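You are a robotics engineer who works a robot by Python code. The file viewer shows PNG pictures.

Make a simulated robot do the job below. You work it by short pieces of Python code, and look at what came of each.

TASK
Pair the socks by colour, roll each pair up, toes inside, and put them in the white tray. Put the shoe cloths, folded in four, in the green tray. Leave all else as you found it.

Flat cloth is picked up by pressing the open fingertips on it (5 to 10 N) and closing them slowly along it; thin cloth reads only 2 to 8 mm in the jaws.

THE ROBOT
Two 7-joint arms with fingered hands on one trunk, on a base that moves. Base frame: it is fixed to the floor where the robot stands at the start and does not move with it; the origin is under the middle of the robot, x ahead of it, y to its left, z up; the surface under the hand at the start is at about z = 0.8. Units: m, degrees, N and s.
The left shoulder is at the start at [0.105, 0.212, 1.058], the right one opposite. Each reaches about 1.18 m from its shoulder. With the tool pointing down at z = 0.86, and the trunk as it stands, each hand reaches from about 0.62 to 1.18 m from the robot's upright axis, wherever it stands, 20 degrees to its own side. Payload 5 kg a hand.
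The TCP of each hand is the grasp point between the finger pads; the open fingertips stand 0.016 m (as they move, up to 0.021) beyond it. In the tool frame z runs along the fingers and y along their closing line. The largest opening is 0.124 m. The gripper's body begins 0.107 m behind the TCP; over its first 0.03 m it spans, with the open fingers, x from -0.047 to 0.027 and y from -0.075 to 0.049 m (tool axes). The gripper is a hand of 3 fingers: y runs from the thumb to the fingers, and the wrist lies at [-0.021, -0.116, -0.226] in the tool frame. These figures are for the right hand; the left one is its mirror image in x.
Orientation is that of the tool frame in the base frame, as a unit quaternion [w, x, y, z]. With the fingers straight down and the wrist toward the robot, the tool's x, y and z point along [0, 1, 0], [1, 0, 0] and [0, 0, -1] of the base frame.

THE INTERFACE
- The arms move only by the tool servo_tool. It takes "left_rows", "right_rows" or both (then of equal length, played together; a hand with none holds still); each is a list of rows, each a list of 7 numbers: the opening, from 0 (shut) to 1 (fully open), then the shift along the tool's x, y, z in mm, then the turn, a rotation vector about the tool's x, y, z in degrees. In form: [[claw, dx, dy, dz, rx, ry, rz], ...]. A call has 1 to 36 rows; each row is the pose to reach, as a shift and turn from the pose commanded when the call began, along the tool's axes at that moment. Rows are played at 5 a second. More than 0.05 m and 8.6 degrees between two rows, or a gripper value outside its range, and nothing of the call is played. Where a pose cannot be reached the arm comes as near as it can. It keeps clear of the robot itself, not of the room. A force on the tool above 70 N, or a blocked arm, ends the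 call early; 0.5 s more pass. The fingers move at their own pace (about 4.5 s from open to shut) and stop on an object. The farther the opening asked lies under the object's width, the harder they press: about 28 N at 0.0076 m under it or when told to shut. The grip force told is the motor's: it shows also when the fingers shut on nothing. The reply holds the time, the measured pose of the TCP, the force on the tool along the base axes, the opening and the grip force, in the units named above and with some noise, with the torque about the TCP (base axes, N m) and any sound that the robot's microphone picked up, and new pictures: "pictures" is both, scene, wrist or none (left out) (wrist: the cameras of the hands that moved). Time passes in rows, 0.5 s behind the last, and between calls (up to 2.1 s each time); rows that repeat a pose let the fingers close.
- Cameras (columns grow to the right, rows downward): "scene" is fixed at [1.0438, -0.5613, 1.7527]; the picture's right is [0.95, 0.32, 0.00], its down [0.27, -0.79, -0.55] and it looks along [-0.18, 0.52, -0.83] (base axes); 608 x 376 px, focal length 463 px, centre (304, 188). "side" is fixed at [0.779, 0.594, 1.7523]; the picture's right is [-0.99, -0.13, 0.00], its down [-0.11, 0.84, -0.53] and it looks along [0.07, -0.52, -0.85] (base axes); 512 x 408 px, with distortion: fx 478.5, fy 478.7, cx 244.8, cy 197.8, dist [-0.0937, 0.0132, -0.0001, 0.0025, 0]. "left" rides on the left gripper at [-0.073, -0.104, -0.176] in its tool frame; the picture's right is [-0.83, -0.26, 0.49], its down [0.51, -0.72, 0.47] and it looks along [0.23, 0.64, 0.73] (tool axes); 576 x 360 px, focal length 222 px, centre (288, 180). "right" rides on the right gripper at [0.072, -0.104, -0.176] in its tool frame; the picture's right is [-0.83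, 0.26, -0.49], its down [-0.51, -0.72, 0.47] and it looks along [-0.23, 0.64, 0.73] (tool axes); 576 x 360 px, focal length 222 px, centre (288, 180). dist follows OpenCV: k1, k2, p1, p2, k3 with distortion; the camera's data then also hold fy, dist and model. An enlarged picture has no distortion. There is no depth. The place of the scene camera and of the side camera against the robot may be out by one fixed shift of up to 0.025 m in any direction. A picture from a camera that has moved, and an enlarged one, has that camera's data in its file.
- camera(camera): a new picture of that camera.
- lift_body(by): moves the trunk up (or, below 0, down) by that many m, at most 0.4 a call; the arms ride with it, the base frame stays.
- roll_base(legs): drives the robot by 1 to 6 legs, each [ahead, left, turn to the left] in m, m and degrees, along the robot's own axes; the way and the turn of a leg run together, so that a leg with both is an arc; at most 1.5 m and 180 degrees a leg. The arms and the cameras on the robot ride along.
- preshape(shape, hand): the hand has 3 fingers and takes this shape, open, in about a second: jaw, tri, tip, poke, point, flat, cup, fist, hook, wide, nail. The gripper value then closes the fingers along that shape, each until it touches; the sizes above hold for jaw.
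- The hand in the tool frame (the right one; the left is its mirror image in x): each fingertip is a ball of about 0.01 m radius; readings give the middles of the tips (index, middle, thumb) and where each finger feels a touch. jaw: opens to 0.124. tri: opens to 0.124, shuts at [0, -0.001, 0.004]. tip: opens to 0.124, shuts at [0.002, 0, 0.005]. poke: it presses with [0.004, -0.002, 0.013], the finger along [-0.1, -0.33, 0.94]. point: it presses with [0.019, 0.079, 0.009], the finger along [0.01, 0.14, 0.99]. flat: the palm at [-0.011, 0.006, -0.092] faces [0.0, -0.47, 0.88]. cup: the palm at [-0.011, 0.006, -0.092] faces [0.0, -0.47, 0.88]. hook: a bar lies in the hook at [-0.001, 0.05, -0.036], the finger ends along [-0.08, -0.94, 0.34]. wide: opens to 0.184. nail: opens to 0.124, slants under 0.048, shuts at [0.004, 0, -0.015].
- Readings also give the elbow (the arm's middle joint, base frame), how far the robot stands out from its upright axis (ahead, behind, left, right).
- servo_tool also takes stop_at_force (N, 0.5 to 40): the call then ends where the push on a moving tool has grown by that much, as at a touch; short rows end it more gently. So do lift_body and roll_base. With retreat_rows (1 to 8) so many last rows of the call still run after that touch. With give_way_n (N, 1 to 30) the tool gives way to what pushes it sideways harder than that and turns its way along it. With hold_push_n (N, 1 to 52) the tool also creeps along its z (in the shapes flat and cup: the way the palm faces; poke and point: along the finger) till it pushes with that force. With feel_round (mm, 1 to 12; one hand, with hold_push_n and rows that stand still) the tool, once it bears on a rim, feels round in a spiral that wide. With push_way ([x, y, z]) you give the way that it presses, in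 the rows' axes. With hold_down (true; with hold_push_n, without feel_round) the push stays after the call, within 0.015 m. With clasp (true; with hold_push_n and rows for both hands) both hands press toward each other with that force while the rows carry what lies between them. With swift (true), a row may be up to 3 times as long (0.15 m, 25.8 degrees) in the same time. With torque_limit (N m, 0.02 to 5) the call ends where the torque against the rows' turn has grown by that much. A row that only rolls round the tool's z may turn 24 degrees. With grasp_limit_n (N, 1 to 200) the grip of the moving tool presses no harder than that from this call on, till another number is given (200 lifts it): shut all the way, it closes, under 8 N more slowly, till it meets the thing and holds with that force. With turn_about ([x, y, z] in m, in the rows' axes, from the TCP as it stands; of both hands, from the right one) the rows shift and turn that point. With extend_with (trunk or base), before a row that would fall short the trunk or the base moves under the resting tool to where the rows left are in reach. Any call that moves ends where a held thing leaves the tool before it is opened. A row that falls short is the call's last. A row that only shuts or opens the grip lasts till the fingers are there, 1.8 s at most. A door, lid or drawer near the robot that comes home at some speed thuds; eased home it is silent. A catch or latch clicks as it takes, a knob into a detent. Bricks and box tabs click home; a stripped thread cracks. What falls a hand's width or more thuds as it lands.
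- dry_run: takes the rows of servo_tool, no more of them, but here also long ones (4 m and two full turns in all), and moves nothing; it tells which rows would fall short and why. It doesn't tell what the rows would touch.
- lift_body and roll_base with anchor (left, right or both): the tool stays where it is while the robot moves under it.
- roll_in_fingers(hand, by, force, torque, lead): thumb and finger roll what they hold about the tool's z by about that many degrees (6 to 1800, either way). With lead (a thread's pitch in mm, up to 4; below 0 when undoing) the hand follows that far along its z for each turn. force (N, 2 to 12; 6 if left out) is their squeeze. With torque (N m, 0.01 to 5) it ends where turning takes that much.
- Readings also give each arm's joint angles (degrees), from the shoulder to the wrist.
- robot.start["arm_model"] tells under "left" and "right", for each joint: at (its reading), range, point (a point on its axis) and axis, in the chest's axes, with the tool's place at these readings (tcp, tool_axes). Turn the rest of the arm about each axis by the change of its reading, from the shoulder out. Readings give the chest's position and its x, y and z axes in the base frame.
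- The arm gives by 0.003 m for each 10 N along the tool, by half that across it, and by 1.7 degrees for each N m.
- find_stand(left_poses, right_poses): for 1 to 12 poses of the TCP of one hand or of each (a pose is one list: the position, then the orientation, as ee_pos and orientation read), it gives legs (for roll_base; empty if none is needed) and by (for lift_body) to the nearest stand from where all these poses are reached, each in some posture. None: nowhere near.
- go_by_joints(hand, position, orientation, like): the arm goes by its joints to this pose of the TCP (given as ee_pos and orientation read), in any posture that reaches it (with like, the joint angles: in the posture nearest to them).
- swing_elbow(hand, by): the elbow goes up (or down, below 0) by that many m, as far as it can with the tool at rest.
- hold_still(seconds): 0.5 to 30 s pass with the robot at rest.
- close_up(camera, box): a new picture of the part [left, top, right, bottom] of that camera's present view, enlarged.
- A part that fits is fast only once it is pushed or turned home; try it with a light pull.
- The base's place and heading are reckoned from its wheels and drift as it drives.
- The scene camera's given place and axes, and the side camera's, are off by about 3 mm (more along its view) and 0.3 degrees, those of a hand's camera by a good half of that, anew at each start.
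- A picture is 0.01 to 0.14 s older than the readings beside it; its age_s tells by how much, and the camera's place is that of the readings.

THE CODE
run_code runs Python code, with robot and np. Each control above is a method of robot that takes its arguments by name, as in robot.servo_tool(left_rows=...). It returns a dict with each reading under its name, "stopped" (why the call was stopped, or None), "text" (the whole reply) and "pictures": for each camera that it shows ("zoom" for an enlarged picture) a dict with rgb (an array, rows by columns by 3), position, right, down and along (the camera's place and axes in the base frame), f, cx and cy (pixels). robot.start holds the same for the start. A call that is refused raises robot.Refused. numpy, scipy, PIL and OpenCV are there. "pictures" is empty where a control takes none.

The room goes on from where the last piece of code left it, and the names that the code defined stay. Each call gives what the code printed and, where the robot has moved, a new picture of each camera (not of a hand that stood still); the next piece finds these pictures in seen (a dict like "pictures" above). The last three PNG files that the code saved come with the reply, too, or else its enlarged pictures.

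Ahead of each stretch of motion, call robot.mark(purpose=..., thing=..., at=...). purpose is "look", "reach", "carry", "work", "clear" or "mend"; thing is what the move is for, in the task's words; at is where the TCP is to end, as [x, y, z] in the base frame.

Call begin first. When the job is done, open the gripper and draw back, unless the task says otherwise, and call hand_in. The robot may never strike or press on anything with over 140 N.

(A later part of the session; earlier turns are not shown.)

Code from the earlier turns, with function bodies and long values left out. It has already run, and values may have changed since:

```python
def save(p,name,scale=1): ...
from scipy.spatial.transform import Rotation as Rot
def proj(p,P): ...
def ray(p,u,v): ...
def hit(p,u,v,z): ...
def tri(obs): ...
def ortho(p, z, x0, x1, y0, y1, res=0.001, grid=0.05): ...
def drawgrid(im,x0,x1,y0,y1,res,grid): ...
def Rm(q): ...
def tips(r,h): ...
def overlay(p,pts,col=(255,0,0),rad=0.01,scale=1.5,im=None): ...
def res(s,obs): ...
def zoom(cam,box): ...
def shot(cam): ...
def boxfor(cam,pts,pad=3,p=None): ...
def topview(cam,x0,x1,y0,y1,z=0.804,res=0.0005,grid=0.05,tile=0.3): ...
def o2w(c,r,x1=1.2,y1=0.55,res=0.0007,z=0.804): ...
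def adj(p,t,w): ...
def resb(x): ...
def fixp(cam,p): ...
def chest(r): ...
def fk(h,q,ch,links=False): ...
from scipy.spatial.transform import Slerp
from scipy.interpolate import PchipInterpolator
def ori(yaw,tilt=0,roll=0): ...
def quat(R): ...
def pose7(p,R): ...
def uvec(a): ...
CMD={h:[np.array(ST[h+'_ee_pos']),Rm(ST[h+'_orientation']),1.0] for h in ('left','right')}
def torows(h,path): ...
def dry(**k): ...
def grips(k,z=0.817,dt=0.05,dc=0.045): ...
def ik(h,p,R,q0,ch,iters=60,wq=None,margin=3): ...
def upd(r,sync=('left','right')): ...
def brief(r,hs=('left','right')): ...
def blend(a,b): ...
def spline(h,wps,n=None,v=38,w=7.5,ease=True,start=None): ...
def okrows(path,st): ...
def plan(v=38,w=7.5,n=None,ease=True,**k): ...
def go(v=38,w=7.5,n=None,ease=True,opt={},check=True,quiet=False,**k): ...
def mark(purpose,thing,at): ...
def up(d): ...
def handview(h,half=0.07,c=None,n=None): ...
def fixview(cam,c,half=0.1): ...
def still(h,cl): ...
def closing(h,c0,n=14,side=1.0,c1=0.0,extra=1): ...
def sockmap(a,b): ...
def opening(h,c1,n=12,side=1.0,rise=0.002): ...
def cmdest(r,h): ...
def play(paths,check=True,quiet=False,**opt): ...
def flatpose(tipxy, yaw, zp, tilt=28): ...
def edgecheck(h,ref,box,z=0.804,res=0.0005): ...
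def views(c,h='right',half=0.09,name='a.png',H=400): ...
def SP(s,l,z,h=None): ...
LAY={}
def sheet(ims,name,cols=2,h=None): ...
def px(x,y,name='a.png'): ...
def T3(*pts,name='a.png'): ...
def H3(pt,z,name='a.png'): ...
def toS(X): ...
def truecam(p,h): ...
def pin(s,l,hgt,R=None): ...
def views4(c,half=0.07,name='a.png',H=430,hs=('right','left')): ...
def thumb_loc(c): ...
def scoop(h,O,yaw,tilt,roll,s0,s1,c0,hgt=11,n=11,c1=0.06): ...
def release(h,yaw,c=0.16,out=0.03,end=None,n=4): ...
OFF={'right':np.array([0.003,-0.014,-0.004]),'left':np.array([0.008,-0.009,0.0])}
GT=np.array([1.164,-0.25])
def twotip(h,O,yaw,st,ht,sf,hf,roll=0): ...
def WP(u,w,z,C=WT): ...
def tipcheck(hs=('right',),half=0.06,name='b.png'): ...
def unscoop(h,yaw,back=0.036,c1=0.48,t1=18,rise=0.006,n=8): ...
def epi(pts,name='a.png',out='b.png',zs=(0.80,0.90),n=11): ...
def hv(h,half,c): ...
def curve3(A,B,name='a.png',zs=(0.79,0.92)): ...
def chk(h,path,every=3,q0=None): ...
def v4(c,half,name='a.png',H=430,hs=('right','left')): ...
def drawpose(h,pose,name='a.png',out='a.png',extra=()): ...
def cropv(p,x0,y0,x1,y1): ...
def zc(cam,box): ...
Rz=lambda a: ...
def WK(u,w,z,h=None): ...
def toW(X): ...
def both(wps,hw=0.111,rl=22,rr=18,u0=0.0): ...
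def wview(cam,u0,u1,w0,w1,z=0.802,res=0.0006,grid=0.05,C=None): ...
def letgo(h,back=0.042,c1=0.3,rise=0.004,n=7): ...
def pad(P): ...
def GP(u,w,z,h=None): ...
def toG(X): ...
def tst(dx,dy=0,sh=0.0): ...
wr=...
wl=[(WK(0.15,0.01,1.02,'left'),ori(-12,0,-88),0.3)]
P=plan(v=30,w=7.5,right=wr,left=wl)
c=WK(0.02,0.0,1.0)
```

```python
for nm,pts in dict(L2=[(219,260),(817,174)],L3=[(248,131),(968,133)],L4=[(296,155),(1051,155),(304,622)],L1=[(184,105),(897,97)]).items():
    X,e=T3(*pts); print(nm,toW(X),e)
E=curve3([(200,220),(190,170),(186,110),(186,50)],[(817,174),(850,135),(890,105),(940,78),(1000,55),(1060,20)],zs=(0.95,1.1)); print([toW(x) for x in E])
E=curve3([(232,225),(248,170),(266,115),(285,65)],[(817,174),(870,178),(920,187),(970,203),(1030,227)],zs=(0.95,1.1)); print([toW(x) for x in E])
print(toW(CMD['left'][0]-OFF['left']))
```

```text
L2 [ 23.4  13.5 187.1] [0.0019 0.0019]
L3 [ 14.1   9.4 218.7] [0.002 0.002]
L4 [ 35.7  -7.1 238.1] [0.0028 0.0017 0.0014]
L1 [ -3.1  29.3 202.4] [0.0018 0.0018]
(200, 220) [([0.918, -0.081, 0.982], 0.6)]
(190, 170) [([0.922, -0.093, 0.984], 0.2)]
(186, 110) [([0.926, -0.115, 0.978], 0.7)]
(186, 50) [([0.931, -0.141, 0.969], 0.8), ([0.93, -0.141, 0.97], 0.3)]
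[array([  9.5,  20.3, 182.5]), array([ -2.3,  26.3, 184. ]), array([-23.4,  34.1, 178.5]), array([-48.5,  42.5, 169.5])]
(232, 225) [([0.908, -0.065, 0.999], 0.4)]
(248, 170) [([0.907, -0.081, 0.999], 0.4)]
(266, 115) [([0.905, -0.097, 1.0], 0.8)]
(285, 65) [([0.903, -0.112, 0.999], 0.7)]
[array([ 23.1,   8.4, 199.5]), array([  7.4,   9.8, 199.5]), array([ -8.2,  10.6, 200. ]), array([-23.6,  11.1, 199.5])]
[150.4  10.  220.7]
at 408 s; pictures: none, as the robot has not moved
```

```python
Rg=ori(-12,0,-98); Pg=WK(0.0095,0.015,1.002,'left')-Rg[:,2]*0.004
p=spline('left',[(Pg-Rg[:,2]*0.04,Rg,0.26),(Pg,Rg,0.24)],v=24)
p+=[(Pg,Rg,c) for c in np.linspace(0.19,0,5)]+[(Pg,Rg,0)]*2
chk('left',p,6)
mark('mend','brown shoe cloth',Pg)
r=play({'left':p})
v4(WK(0.01,0.01,1.01),0.06,hs=('right','left'))
```

```text
0 [0.925 0.068 1.021] [ 58.  57. -29. 102. 141. -40.  13.] err 0.0 0.0 elb [0.45 0.47 0.96] wr [0.859 0.313 1.006]
6 [ 0.91  -0.058  1.003] [ 56.  47. -34. 107. 139. -29.  14.] err 0.0 0.0 elb [0.47 0.42 0.9 ] wr [0.843 0.182 0.951]
12 [ 0.909 -0.063  1.004] [ 57.  47. -35. 107. 138. -28.  14.] err 0.0 0.0 elb [0.47 0.42 0.9 ] wr [0.842 0.177 0.952]
14 [ 0.909 -0.063  1.004] [ 57.  47. -35. 107. 138. -28.  14.] err 0.0 0.0 elb [0.47 0.42 0.9 ] wr [0.842 0.177 0.952]
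t 414.0 stopped: None
  left [0.9095, -0.0635, 1.0039] w 0.0 gf 27.8 F [0.0, -2.4, -1.7] q [56.7, 46.8, -34.6, 107.5, 137.7, -27.8, 14.2] elb [0.4729, 0.4162, 0.896]
   left_mean force: [0.16, -2.22, -1.89] | right_mean force: [0.16, -0.27, -0.09] | left joints allow a turn about the tool's z of: [180.0, -170.0]
at 415 s; pictures: scene, left, side, a.png
```

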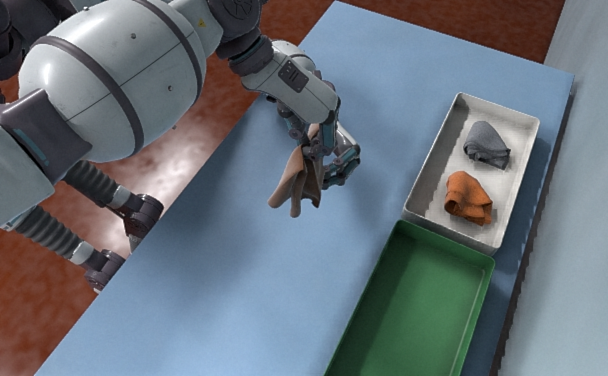

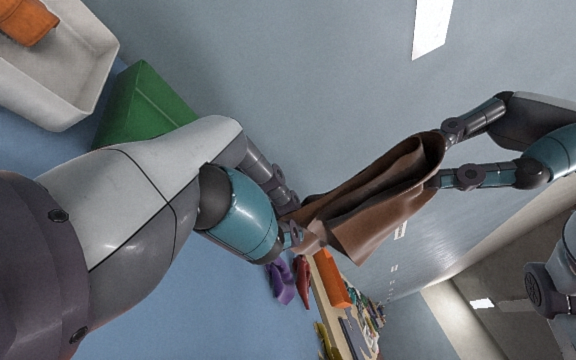

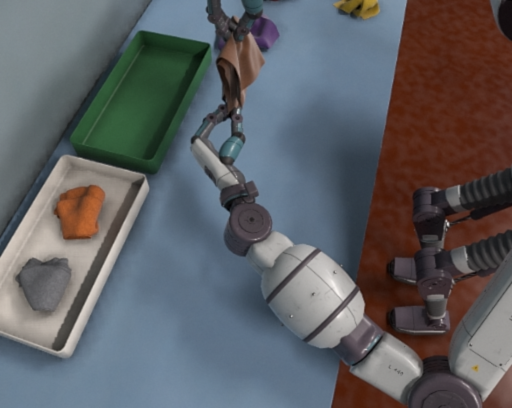

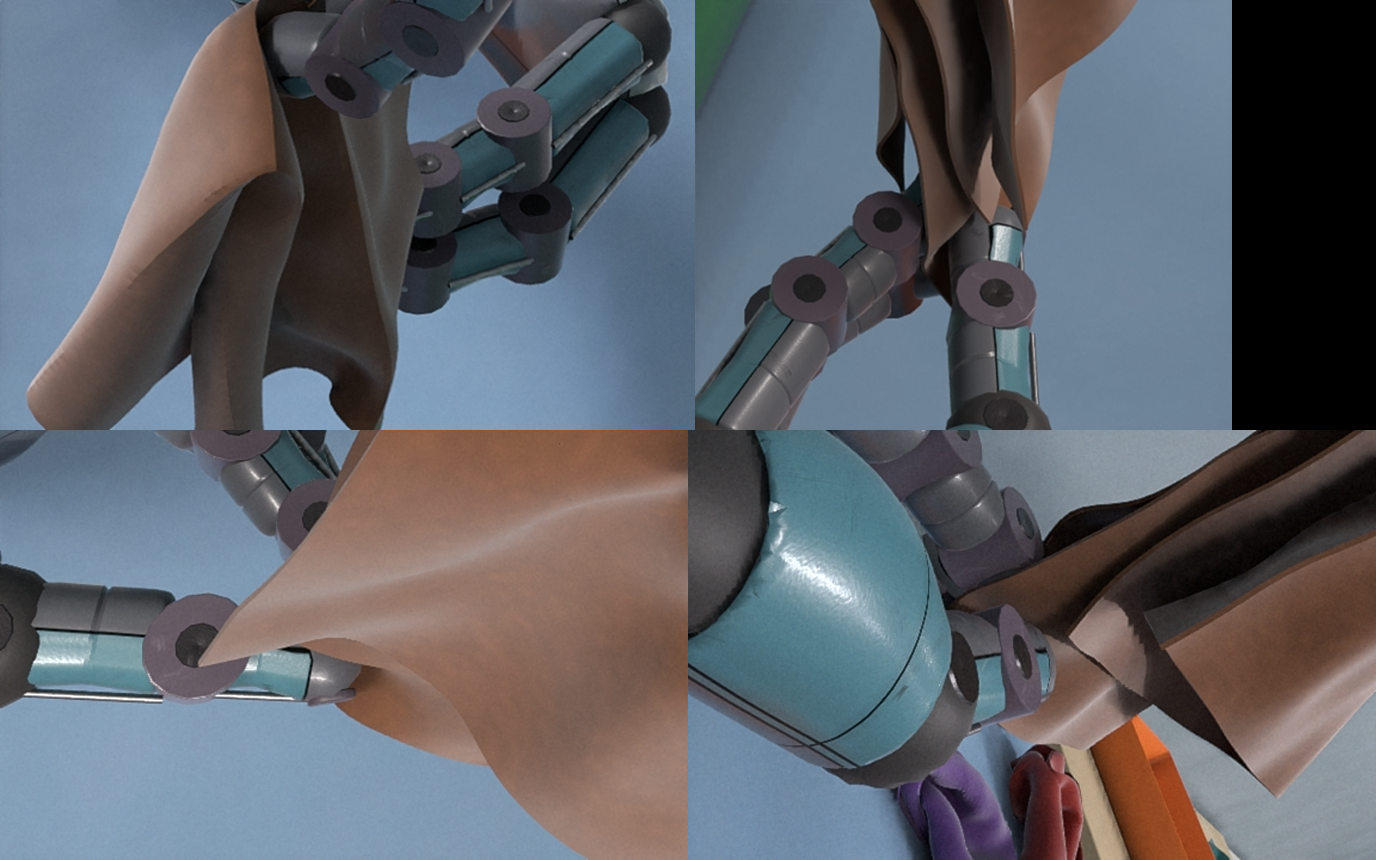

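```python
def timed(h,keys,start=None):
    """keys: (row,p,R,claw); smooth through them"""
    st=start or CMD[h]; K=[(0,np.array(st[0],float),st[1],st[2])]+[(t,np.array(p,float),R,c) for t,p,R,c in keys]
    T=np.array([k[0] for k in K],float); n=int(T[-1]); P=np.array([k[1] for k in K])
    Te=np.r_[-1,T,T[-1]+1]; fp=PchipInterpolator(Te,np.vstack([P[0],P,P[-1]]))
    sl=Slerp(np.arange(len(K)),Rot.from_matrix(np.array([k[2] for k in K])))
    ang=np.r_[0,np.cumsum([max(1e-3,np.linalg.norm(Rot.from_matrix(a[2].T@b[2]).as_rotvec())) for a,b in zip(K[:-1],K[1:])])]
    t=np.arange(1,n+1); s=np.interp(np.interp(t,T,ang),ang,np.arange(len(K)))
    out=list(zip(fp(t),sl(np.clip(s,0,len(K)-1)).as_matrix(),np.interp(t,T,[k[3] for k in K])))
    if not okrows(out,st): print('rows too long for',h)
    return out
pl=timed('left',[(6,WK(0.03,0.015,1.07,'left'),ori(-12,3,-68),0),(11,WK(0.035,0.015,1.115,'left'),ori(-16,6,-35),0),(22,WK(0.04,0.01,1.225,'left'),ori(-45,12,28),0)])
pr=timed('right',[(6,WK(-0.095,0.02,1.125,'right'),ori(-9,0,30),0),(11,WK(-0.11,0.02,1.11,'right'),ori(-5,0,52),0.24),(22,WK(-0.19,0.02,1.02,'right'),ori(10,0,88),0.3)])
chk('left',pl,5); chk('right',pr,5)
mark('mend','brown shoe cloth',pl[-1][0])
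r=play({'left':pl,'right':pr})
v4(WK(0.03,0.01,1.03),0.19,hs=('right','left'))
```

```text
0 [ 0.91  -0.062  1.008] [ 60.  50. -38. 109. 135. -27.  17.] err 0.0 0.0 elb [0.48 0.43 0.92] wr [0.843 0.181 0.974]
5 [ 0.911 -0.047  1.073] [ 89.  62. -58. 115. 109. -28.  42.] err 0.0 0.0 elb [0.52 0.49 1.07] wr [0.84  0.19  1.131]
10 [ 0.912 -0.042  1.118] [110.  59. -65. 118.  85. -53.  53.] err 0.0 0.0 elb [0.57 0.47 1.15] wr [0.825 0.136 1.277]
15 [ 0.91  -0.038  1.18 ] [121.  54. -67. 120.  76. -67.  42.] err 0.0 0.0 elb [0.6  0.45 1.21] wr [0.791 0.081 1.37 ]
20 [ 0.908 -0.036  1.226] [130.  49. -70. 123.  66. -77.  28.] err 0.0 0.0 elb [0.63 0.42 1.26] wr [0.745 0.024 1.412]
21 [ 0.908 -0.036  1.228] [131.  49. -72. 124.  64. -78.  25.] err 0.0 0.0 elb [0.63 0.42 1.26] wr [0.736 0.013 1.408]
0 [ 0.908 -0.122  1.156] [ 152.   32. -102.  114.   79.  -80.   94.] err 0.0 0.0 elb [ 0.66 -0.57  1.4 ] wr [ 0.787 -0.144  1.378]
5 [ 0.899 -0.181  1.122] [ 143.   53. -100.  126.   68.  -60.  102.] err 0.0 0.0 elb [ 0.59 -0.7   1.31] wr [ 0.764 -0.292  1.307]
10 [ 0.897 -0.196  1.107] [132.  64. -98. 128.  61. -36. 106.] err 0.0 0.0 elb [ 0.54 -0.76  1.23] wr [ 0.765 -0.376  1.229]
15 [ 0.891 -0.236  1.062] [ 129.   70. -108.  123.   88.   -8.   76.] err 0.1 0.1 elb [ 0.49 -0.78  1.21] wr [ 0.783 -0.457  1.128]
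20 [ 0.885 -0.273  1.019] [ 71.  68. -52. 114. 154. -21.   3.] err 0.0 0.0 elb [ 0.45 -0.78  1.05] wr [ 0.805 -0.515  1.019]
21 [ 0.885 -0.275  1.017] [ 67.  66. -48. 112. 157. -24.  -1.] err 0.0 0.0 elb [ 0.45 -0.77  1.03] wr [ 0.81  -0.518  1.004]
t 419.8 stopped: None
  left [0.9079, -0.036, 1.228] w 0.0 gf 28.4 F [0.5, 0.2, -0.6] q [130.8, 48.8, -71.1, 124.3, 63.2, -78.5, 25.5] elb [0.629, 0.4181, 1.262]
  right [0.886, -0.275, 1.0168] w 0.0369 gf 0.1 F [0.1, 0.1, 1.3] q [67.3, 65.8, -49.0, 111.8, 158.4, -24.4, -1.8] elb [0.4472, -0.768, 1.0281]
   left joints allow a turn about the tool's z of: [200.0, -130.0] | right joints allow a turn about the tool's z of: [170.0, -190.0]
at 421 s; pictures: scene, right, left, side, a.png
```

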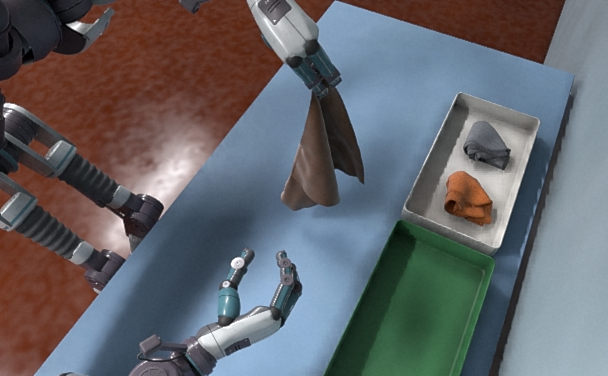

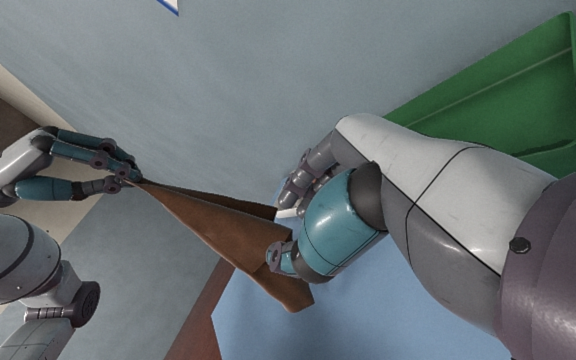

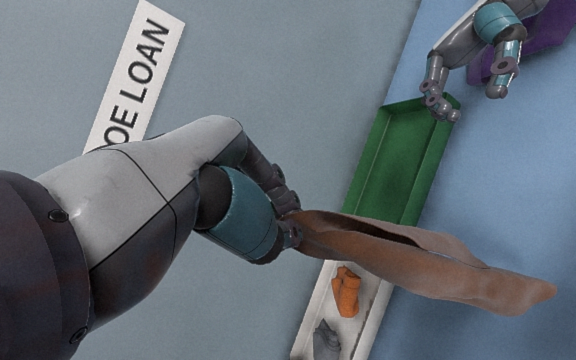

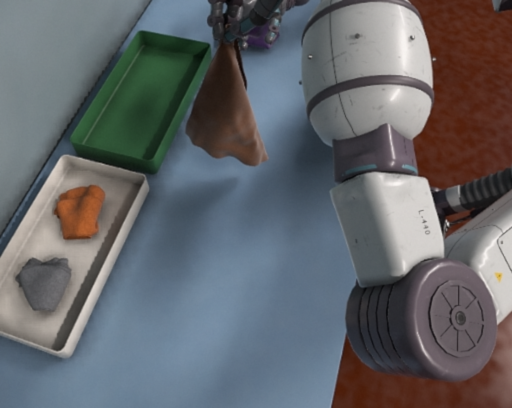

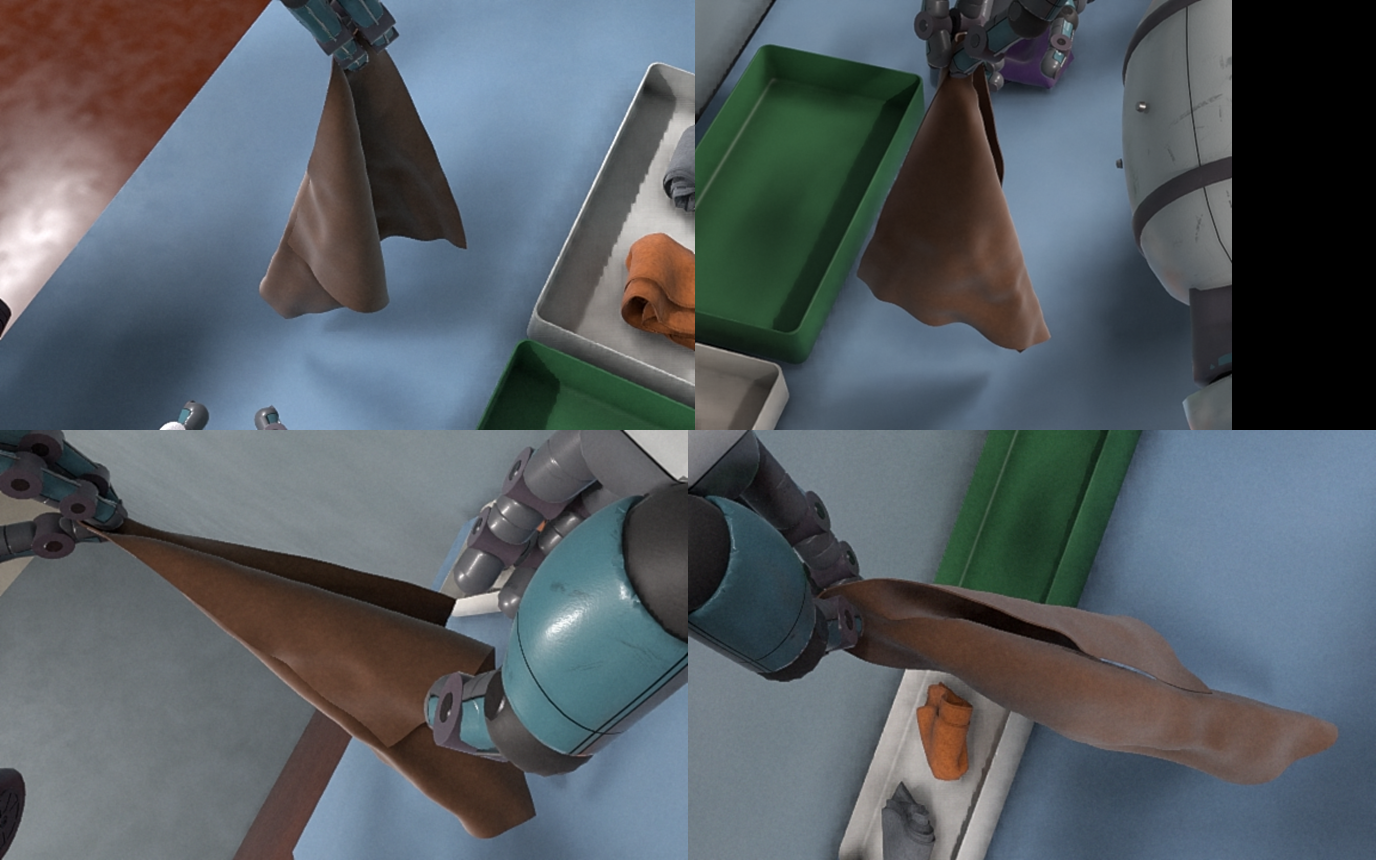

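```python
B,e=T3((1214,692),(388,745)); print(toW(B),e); print('D',toW(T3((466,248),(857,275))[0]),'A',toW(CMD['left'][0]-OFF['left']))
c=B+up(0.02)
sheet([fixview('scene',c,0.08),hv('right',0.07,c),hv('left',0.07,c),fixview('side',c,0.08)],'a.png',h=430)
```

```text
[ 14.8 -36.6 169.5] [0.0015 0.0015]
D [ 80.7 105.  176. ] A [ 40.    9.9 425. ]
at 424 s; pictures: a.png
```

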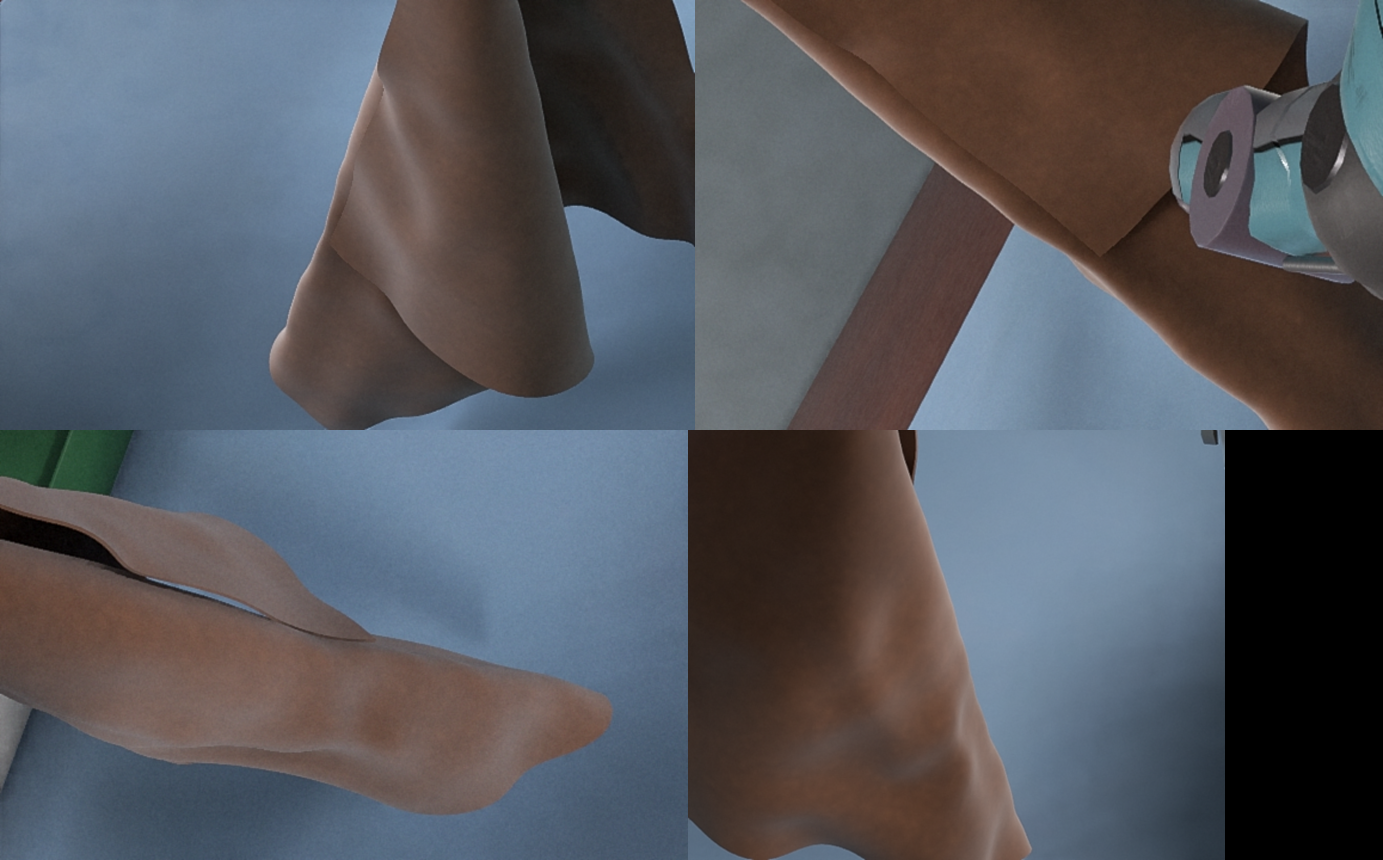

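```python
wl=[(WK(0.04,0.02,1.24,'left'),ori(12,12,58),0)]
P=plan(v=32,w=7.5,left=wl); chk('left',P['left'],4)
r=play(P)
v4(WK(0.02,0.02,1.02),0.16,hs=('right','left'))
```

```text
0 [ 0.908 -0.036  1.228] [131.  48. -72. 124.  62. -80.  26.] err 0.1 0.0 elb [0.63 0.41 1.27] wr [0.734 0.008 1.409]
4 [ 0.912 -0.037  1.234] [ 138.   36.  -80.  121.   53. -105.   41.] err 0.0 0.0 elb [0.68 0.33 1.32] wr [ 0.732 -0.1    1.402]
8 [ 0.916 -0.037  1.24 ] [ 160.   19. -111.  109.   67. -112.   62.] err 0.0 0.0 elb [0.66 0.21 1.48] wr [ 0.781 -0.207  1.372]
11 [ 0.918 -0.038  1.243] [ 167.    9. -123.  102.   77. -112.   67.] err 0.2 0.0 elb [0.64 0.13 1.52] wr [ 0.816 -0.243  1.354]
t 427.1 stopped: None
  left [0.9183, -0.0373, 1.2431] w 0.0 gf 27.7 F [0.6, -1.0, -0.5] q [164.3, 10.9, -120.4, 102.3, 74.6, -114.9, 66.4] elb [0.6529, 0.141, 1.506]
   left joints allow a turn about the tool's z of: [150.0, -20.0]
at 428 s; pictures: scene, left, side, a.png
```

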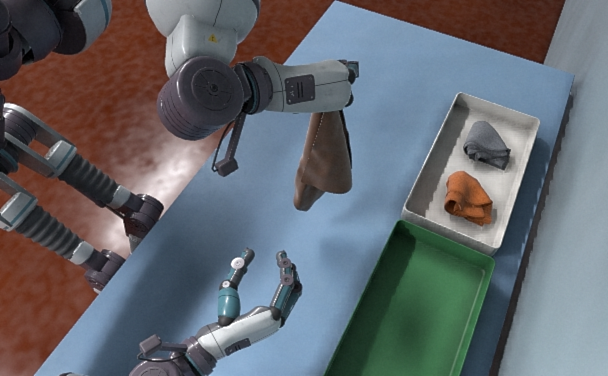

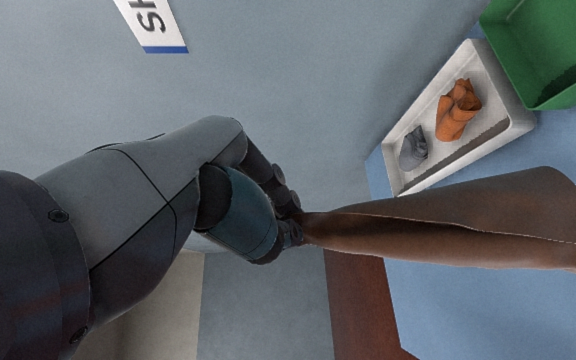

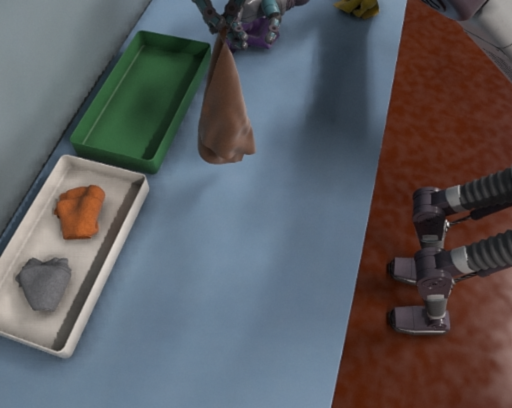

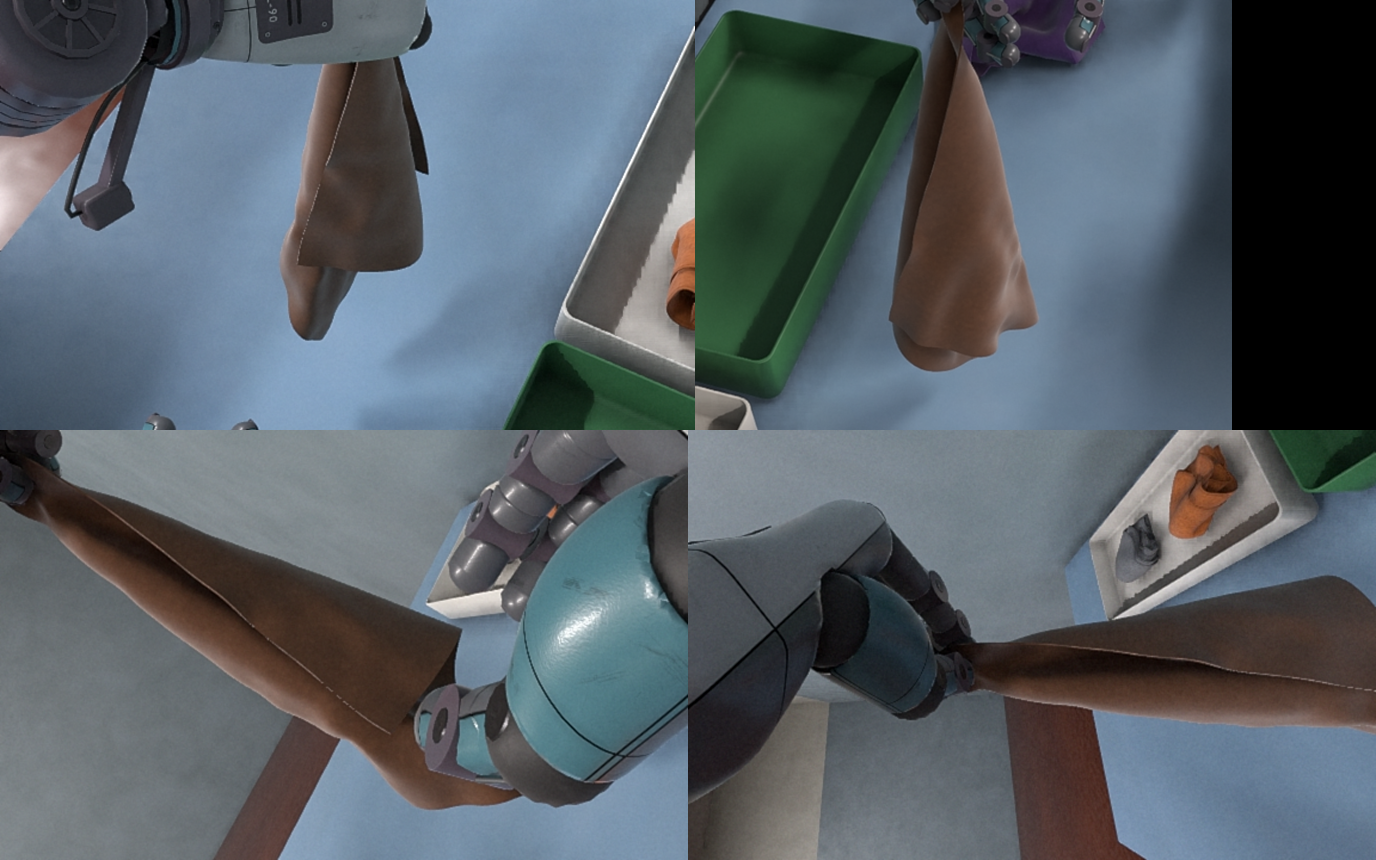

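```python
B,e=T3((298,265),(391,734)); print('B',toW(B),e); print('A',toW(CMD['left'][0]-OFF['left']))
c=B+np.array([0.025,0,-0.02])
sheet([fixview('scene',c,0.08),hv('right',0.08,c),fixview('side',c,0.1)],'a.png',h=430)
```

```text
B [ -8.5 -11.1 173.6] [0.0044 0.0044]
A [ 40.3  20.4 440.1]
at 431 s; pictures: a.png
```

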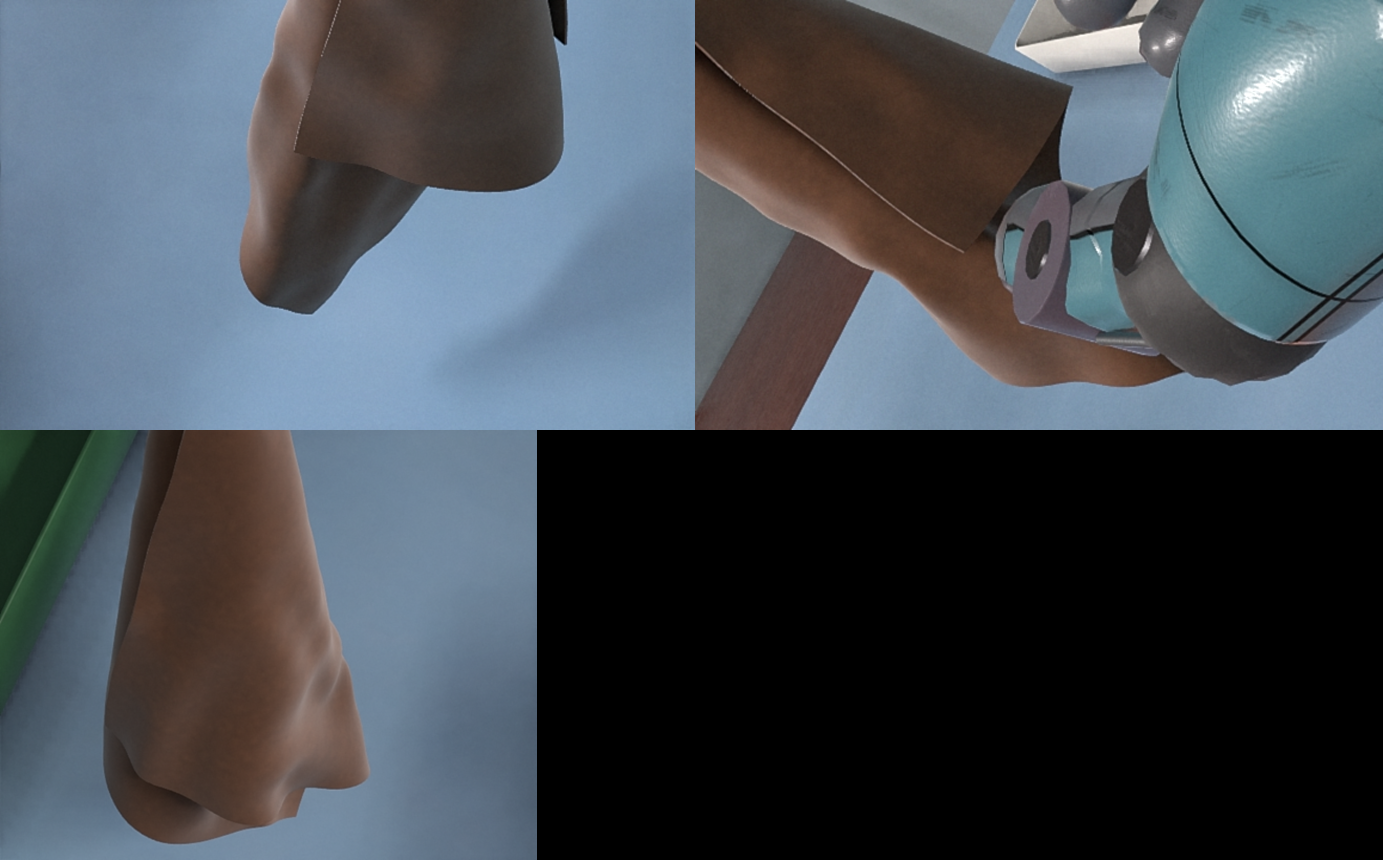

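```python
c=WK(0.015,0.0,1.11)
sheet([hv('right',0.12,c),hv('left',0.07,c),zc('scene',[285,100,365,220]),zc('side',[185,30,270,175])],'a.png',h=440)
```

```text
at 432 s; pictures: a.png
```

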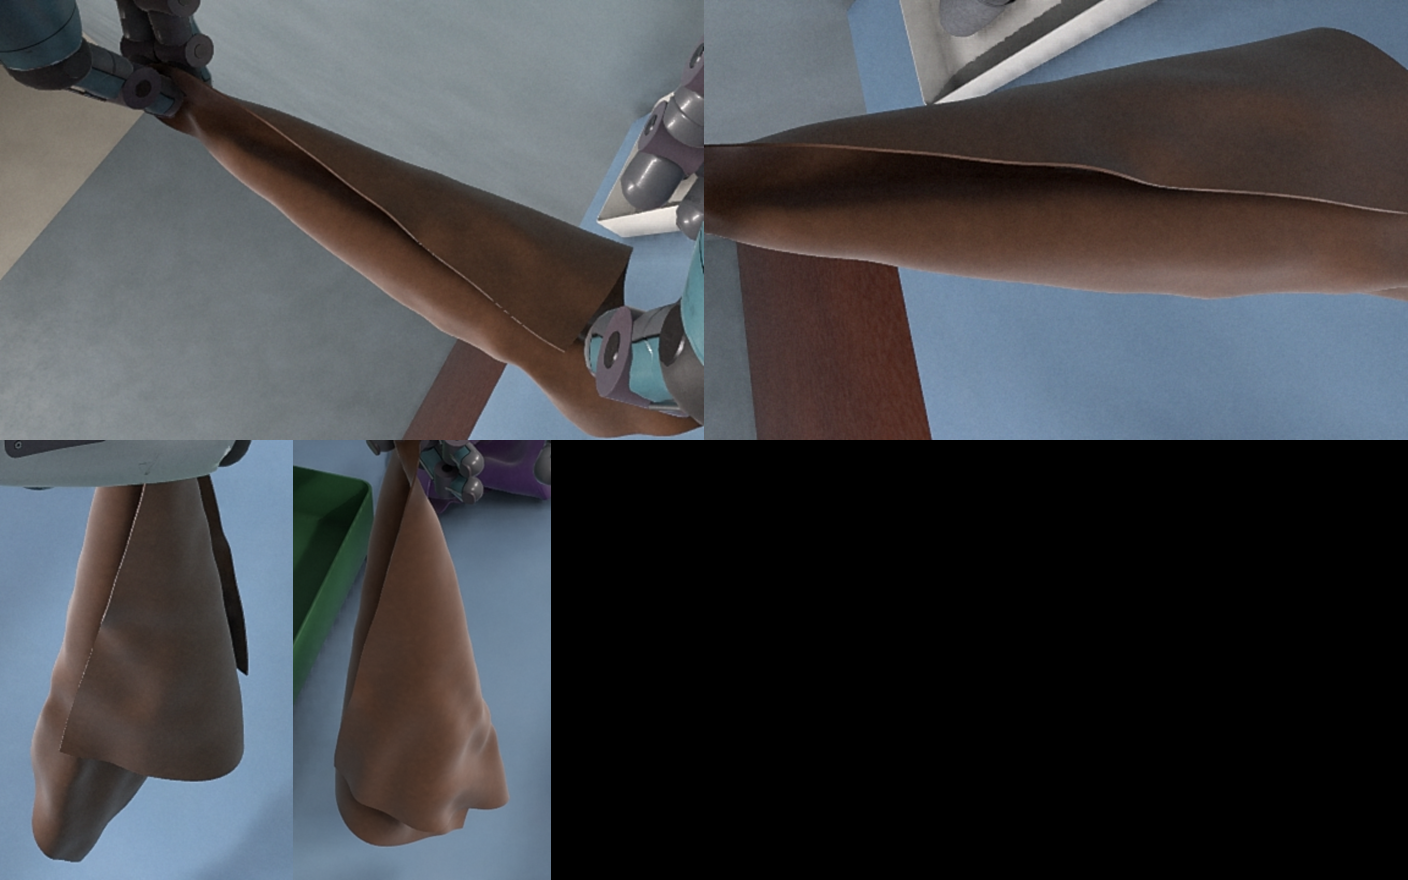

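```python
wl=[(WK(0.045,0.015,1.235,'left'),ori(-45,12,30),0),(WK(0.06,0.01,1.235,'left'),ori(-112,10,26),0)]
P=plan(v=32,w=7.5,left=wl); chk('left',P['left'],4)
r=play(P)
v4(WK(0.0,0.04,1.0),0.14,hs=('right','left'))
```

```text
0 [ 0.918 -0.037  1.243] [ 166.   10. -122.  103.   76. -112.   67.] err 0.0 0.0 elb [0.64 0.14 1.52] wr [ 0.812 -0.239  1.356]
4 [ 0.916 -0.036  1.24 ] [ 167.   25. -115.  116.   68.  -95.   59.] err 0.0 0.0 elb [0.62 0.25 1.5 ] wr [ 0.75  -0.156  1.391]
8 [ 0.914 -0.033  1.238] [ 165.   42. -109.  123.   66.  -70.   43.] err 0.0 0.0 elb [0.57 0.38 1.44] wr [ 0.729 -0.035  1.413]
12 [ 0.913 -0.029  1.238] [ 161.   54. -106.  121.   84.  -46.    7.] err 0.1 0.0 elb [0.54 0.45 1.38] wr [0.762 0.066 1.419]
16 [ 0.912 -0.022  1.238] [150.  57. -97. 110. 122. -48. -48.] err 0.1 0.0 elb [0.55 0.46 1.33] wr [0.832 0.132 1.424]
20 [ 0.911 -0.016  1.238] [142.  54. -90. 100. 139. -63. -74.] err 0.1 0.0 elb [0.59 0.45 1.3 ] wr [0.894 0.153 1.427]
t 436.6 stopped: None
  left [0.9107, -0.0177, 1.2377] w 0.0 gf 28.5 F [0.0, -0.5, -0.5] q [131.0, 53.2, -74.9, 100.3, 131.6, -67.5, -69.1] elb [0.604, 0.4429, 1.256]
   left joints allow a turn about the tool's z of: [130.0, -210.0]
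at 437 s; pictures: scene, left, side, a.png
```

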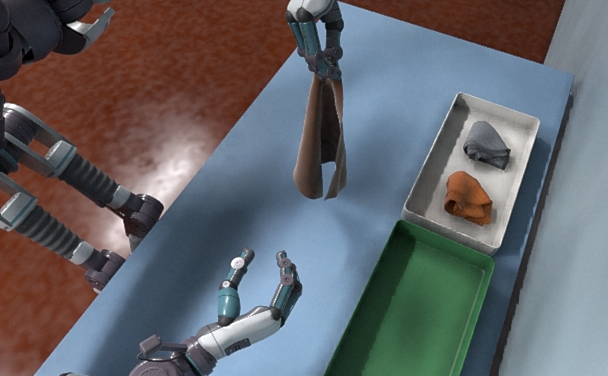

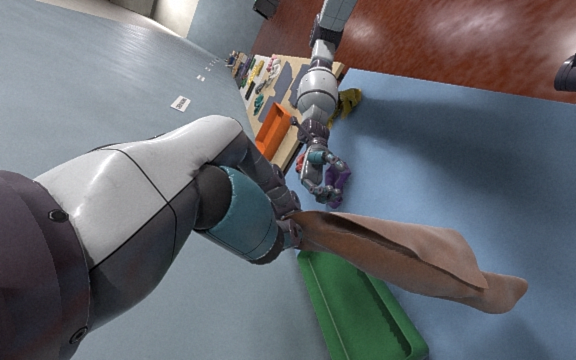

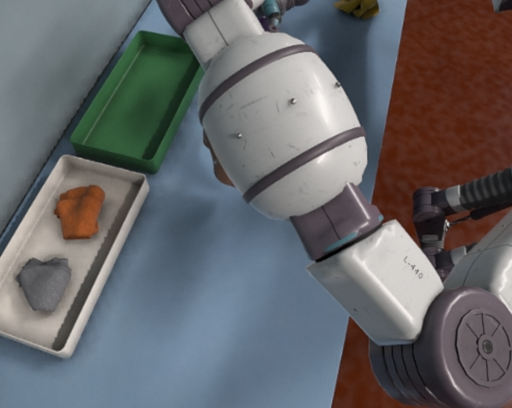

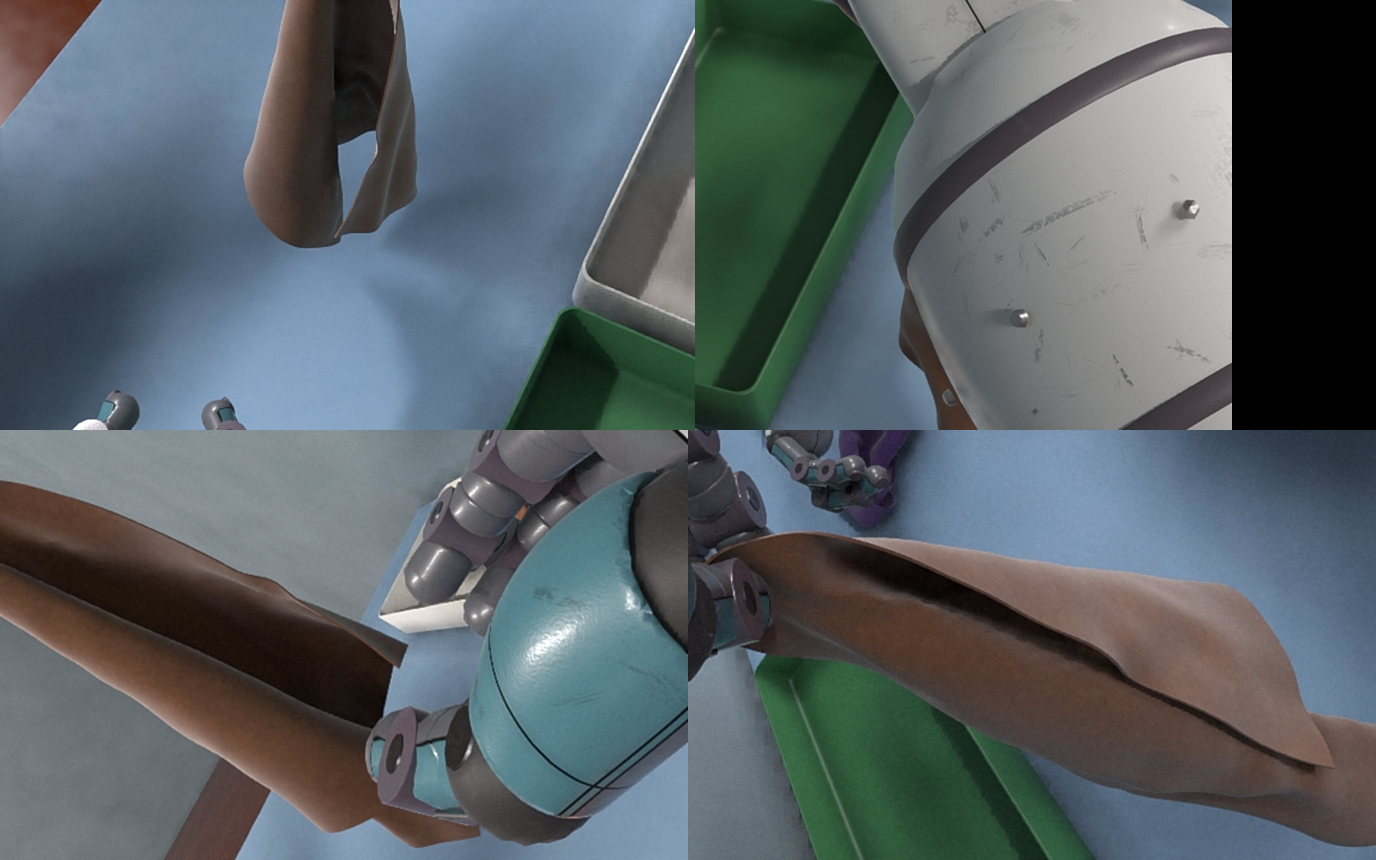

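```python
D,e=T3((337,236),(400,668)); print(toW(D),D,e)
c=D+up(0.015)
sheet([fixview('scene',c,0.06),hv('right',0.06,c)],'a.png',h=440)
```

```text
[ -4.   38.5 169.5] [ 0.9334 -0.0968  0.9695] [0.006 0.006]
at 439 s; pictures: a.png
```

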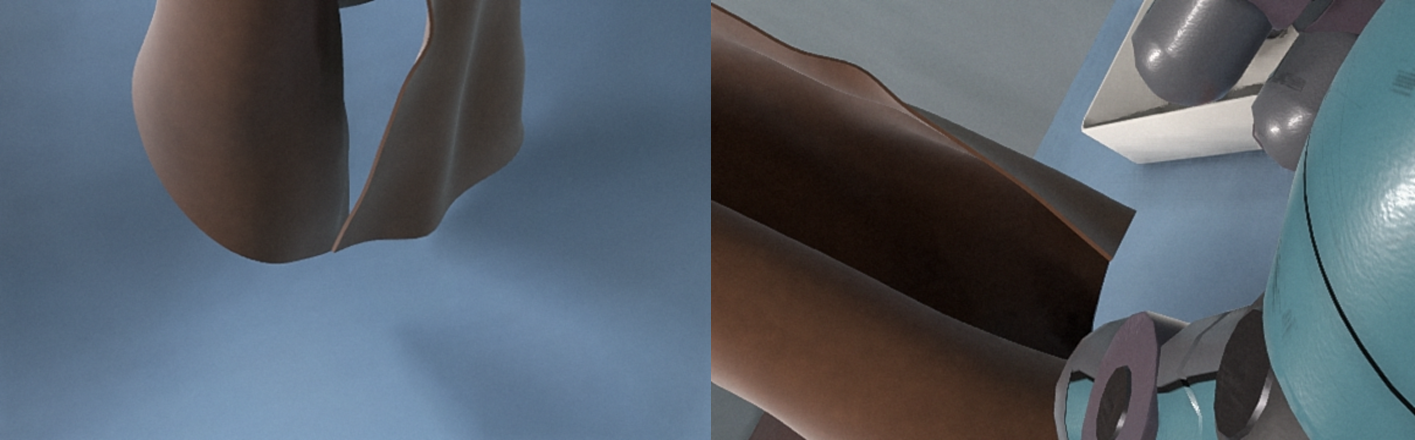

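```python
D,e=T3((333,251),(1109,261)); print(toW(D),D,e)
F,e=T3((435,235),(1135,211)); print(toW(F),e)
E=curve3([(360,195),(385,125),(415,62),(430,20)],[(1109,261),(1040,200),(980,158),(905,108),(860,70),(800,50),(712,3)],zs=(0.95,1.15)); print([toW(x) for x in E])
E=curve3([(347,150),(343,80),(348,200)],[(712,203),(850,270),(950,320),(1065,358)],zs=(0.9,1.15)); print('lobe',[toW(x) for x in E])
tipcheck(('right',),half=0.06)
```

```text
[ -6.7  34.  168.6] [ 0.9286 -0.0988  0.9686] [0.0012 0.0012]
[ 16.5  54.3 160. ] [0.0007 0.0007]
(360, 195) [([0.935, -0.101, 1.005], 0.7), ([0.935, -0.102, 1.006], 0.8)]
(385, 125) [([0.939, -0.096, 1.032], 0.6), ([0.94, -0.096, 1.033], 0.7), ([0.94, -0.097, 1.034], 1.9)]
(415, 62) [([0.945, -0.089, 1.054], 0.2)]
(430, 20) [([0.946, -0.081, 1.062], 0.9)]
[array([ -8.2,  40.9, 205. ]), array([ -2. ,  44.2, 232. ]), array([  5. ,  48.4, 254. ]), array([ 13.3,  48.2, 262. ])]
(347, 150) [([0.918, -0.052, 0.949], 19.6)]
(343, 80) [([0.912, -0.04, 0.965], 1.1), ([0.912, -0.04, 0.966], 1.4)]
(348, 200) [([0.923, -0.068, 0.949], 56.3)]
lobe [array([ 38.3,  15.8, 149. ]), array([ 49.3,   8.6, 165.5]), array([ 22.9,  23.8, 149. ])]
at 439 s; pictures: b.png
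```

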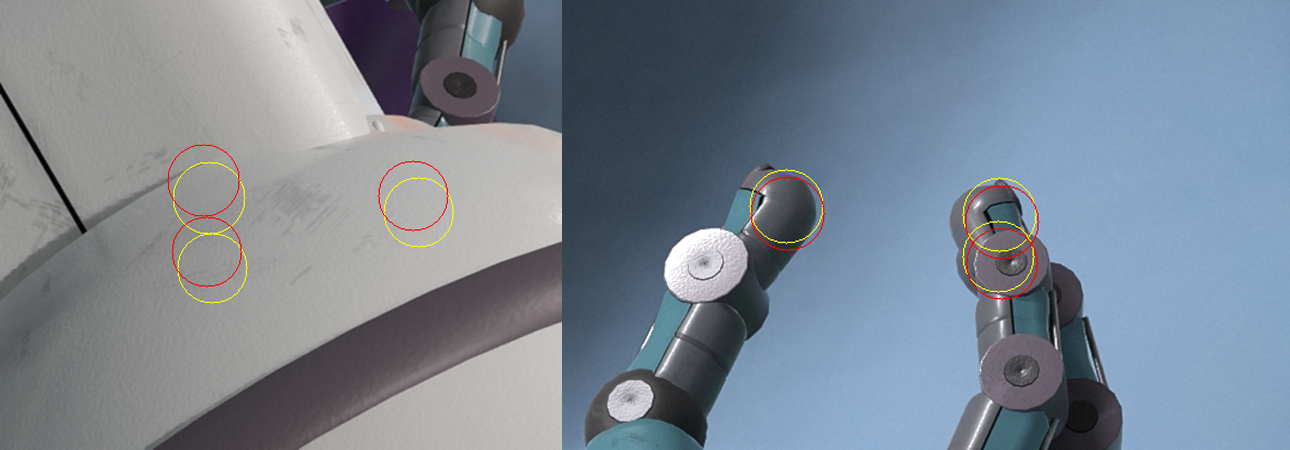

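```python
Rg=ori(-22,0,86); Pg=WK(0.0085,0.050,0.987,'right')-Rg[:,2]*0.003
p=spline('right',[(Pg-Rg[:,2]*0.055+up(0.003),Rg,0.28),(Pg,Rg,0.26)],v=24)
p+=[(Pg,Rg,c) for c in np.linspace(0.2,0,5)]+[(Pg,Rg,0)]*2
chk('right',p,3); print(dry(right=p))
```

```text
0 [ 0.887 -0.27   1.016] [ 67.  66. -49. 113. 158. -22.  -1.] err 0.1 0.0 elb [ 0.45 -0.77  1.03] wr [ 0.808 -0.512  1.003]
3 [ 0.9   -0.213  1.004] [ 74.  64. -61. 121. 153.   4.   2.] err 0.0 0.0 elb [ 0.47 -0.76  1.03] wr [ 0.768 -0.43   0.994]
6 [ 0.92  -0.146  0.992] [ 82.  55. -74. 126. 158.  35.  -6.] err 0.0 0.0 elb [ 0.54 -0.72  1.01] wr [ 0.734 -0.319  0.987]
9 [ 0.942 -0.09   0.985] [ 83.  47. -75. 122. 159.  41.  -9.] err 0.3 0.0 elb [ 0.58 -0.67  0.98] wr [ 0.749 -0.257  0.979]
12 [ 0.944 -0.086  0.984] [ 83.  46. -75. 122. 159.  41.  -9.] err 0.0 0.0 elb [ 0.59 -0.66  0.98] wr [ 0.751 -0.253  0.979]
15 [ 0.944 -0.086  0.984] [ 83.  46. -75. 122. 159.  41.  -9.] err 0.0 0.0 elb [ 0.59 -0.66  0.98] wr [ 0.751 -0.253  0.979]
17 [ 0.944 -0.086  0.984] [ 83.  46. -75. 122. 159.  41.  -9.] err 0.0 0.0 elb [ 0.59 -0.66  0.98] wr [ 0.751 -0.253  0.979]
every row is in reach
right fingertips at the last pose, as now bent (base frame): [[0.971, -0.091, 0.993], [0.97, -0.092, 0.968], [0.917, -0.072, 0.984]]
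at 439 s; pictures: scene, side
```

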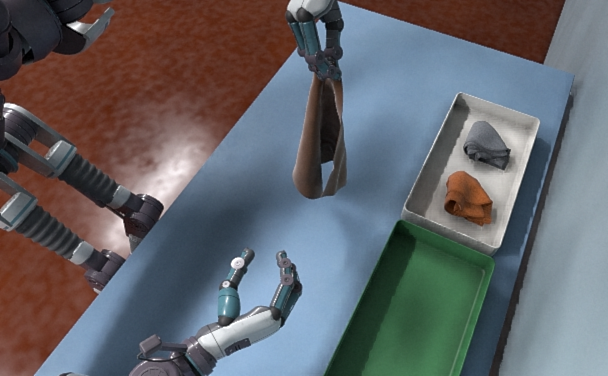

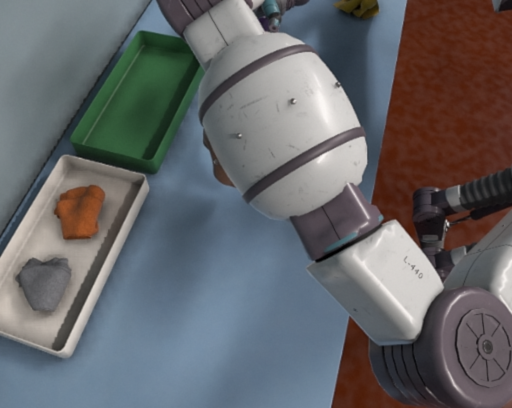

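```python
mark('mend','brown shoe cloth',Pg)
r=play({'right':p})
V=v4(Pg+up(0.01),0.07,hs=('right',)); sheet([V[0],V[2]],'a.png',h=440)
```

```text
t 444.8 stopped: None
  right [0.9431, -0.0858, 0.9845] w 0.0059 gf 28.0 F [0.8, 0.4, 1.3] q [91.1, 47.0, -84.6, 122.1, 155.7, 43.9, -0.9] elb [0.605, -0.669, 1.0192]
   left_mean force: [0.13, -0.81, -0.57] | right_mean force: [0.75, 0.4, 1.3] | right joints allow a turn about the tool's z of: [10.0, -270.0]
at 445 s; pictures: scene, right, side, a.png
```

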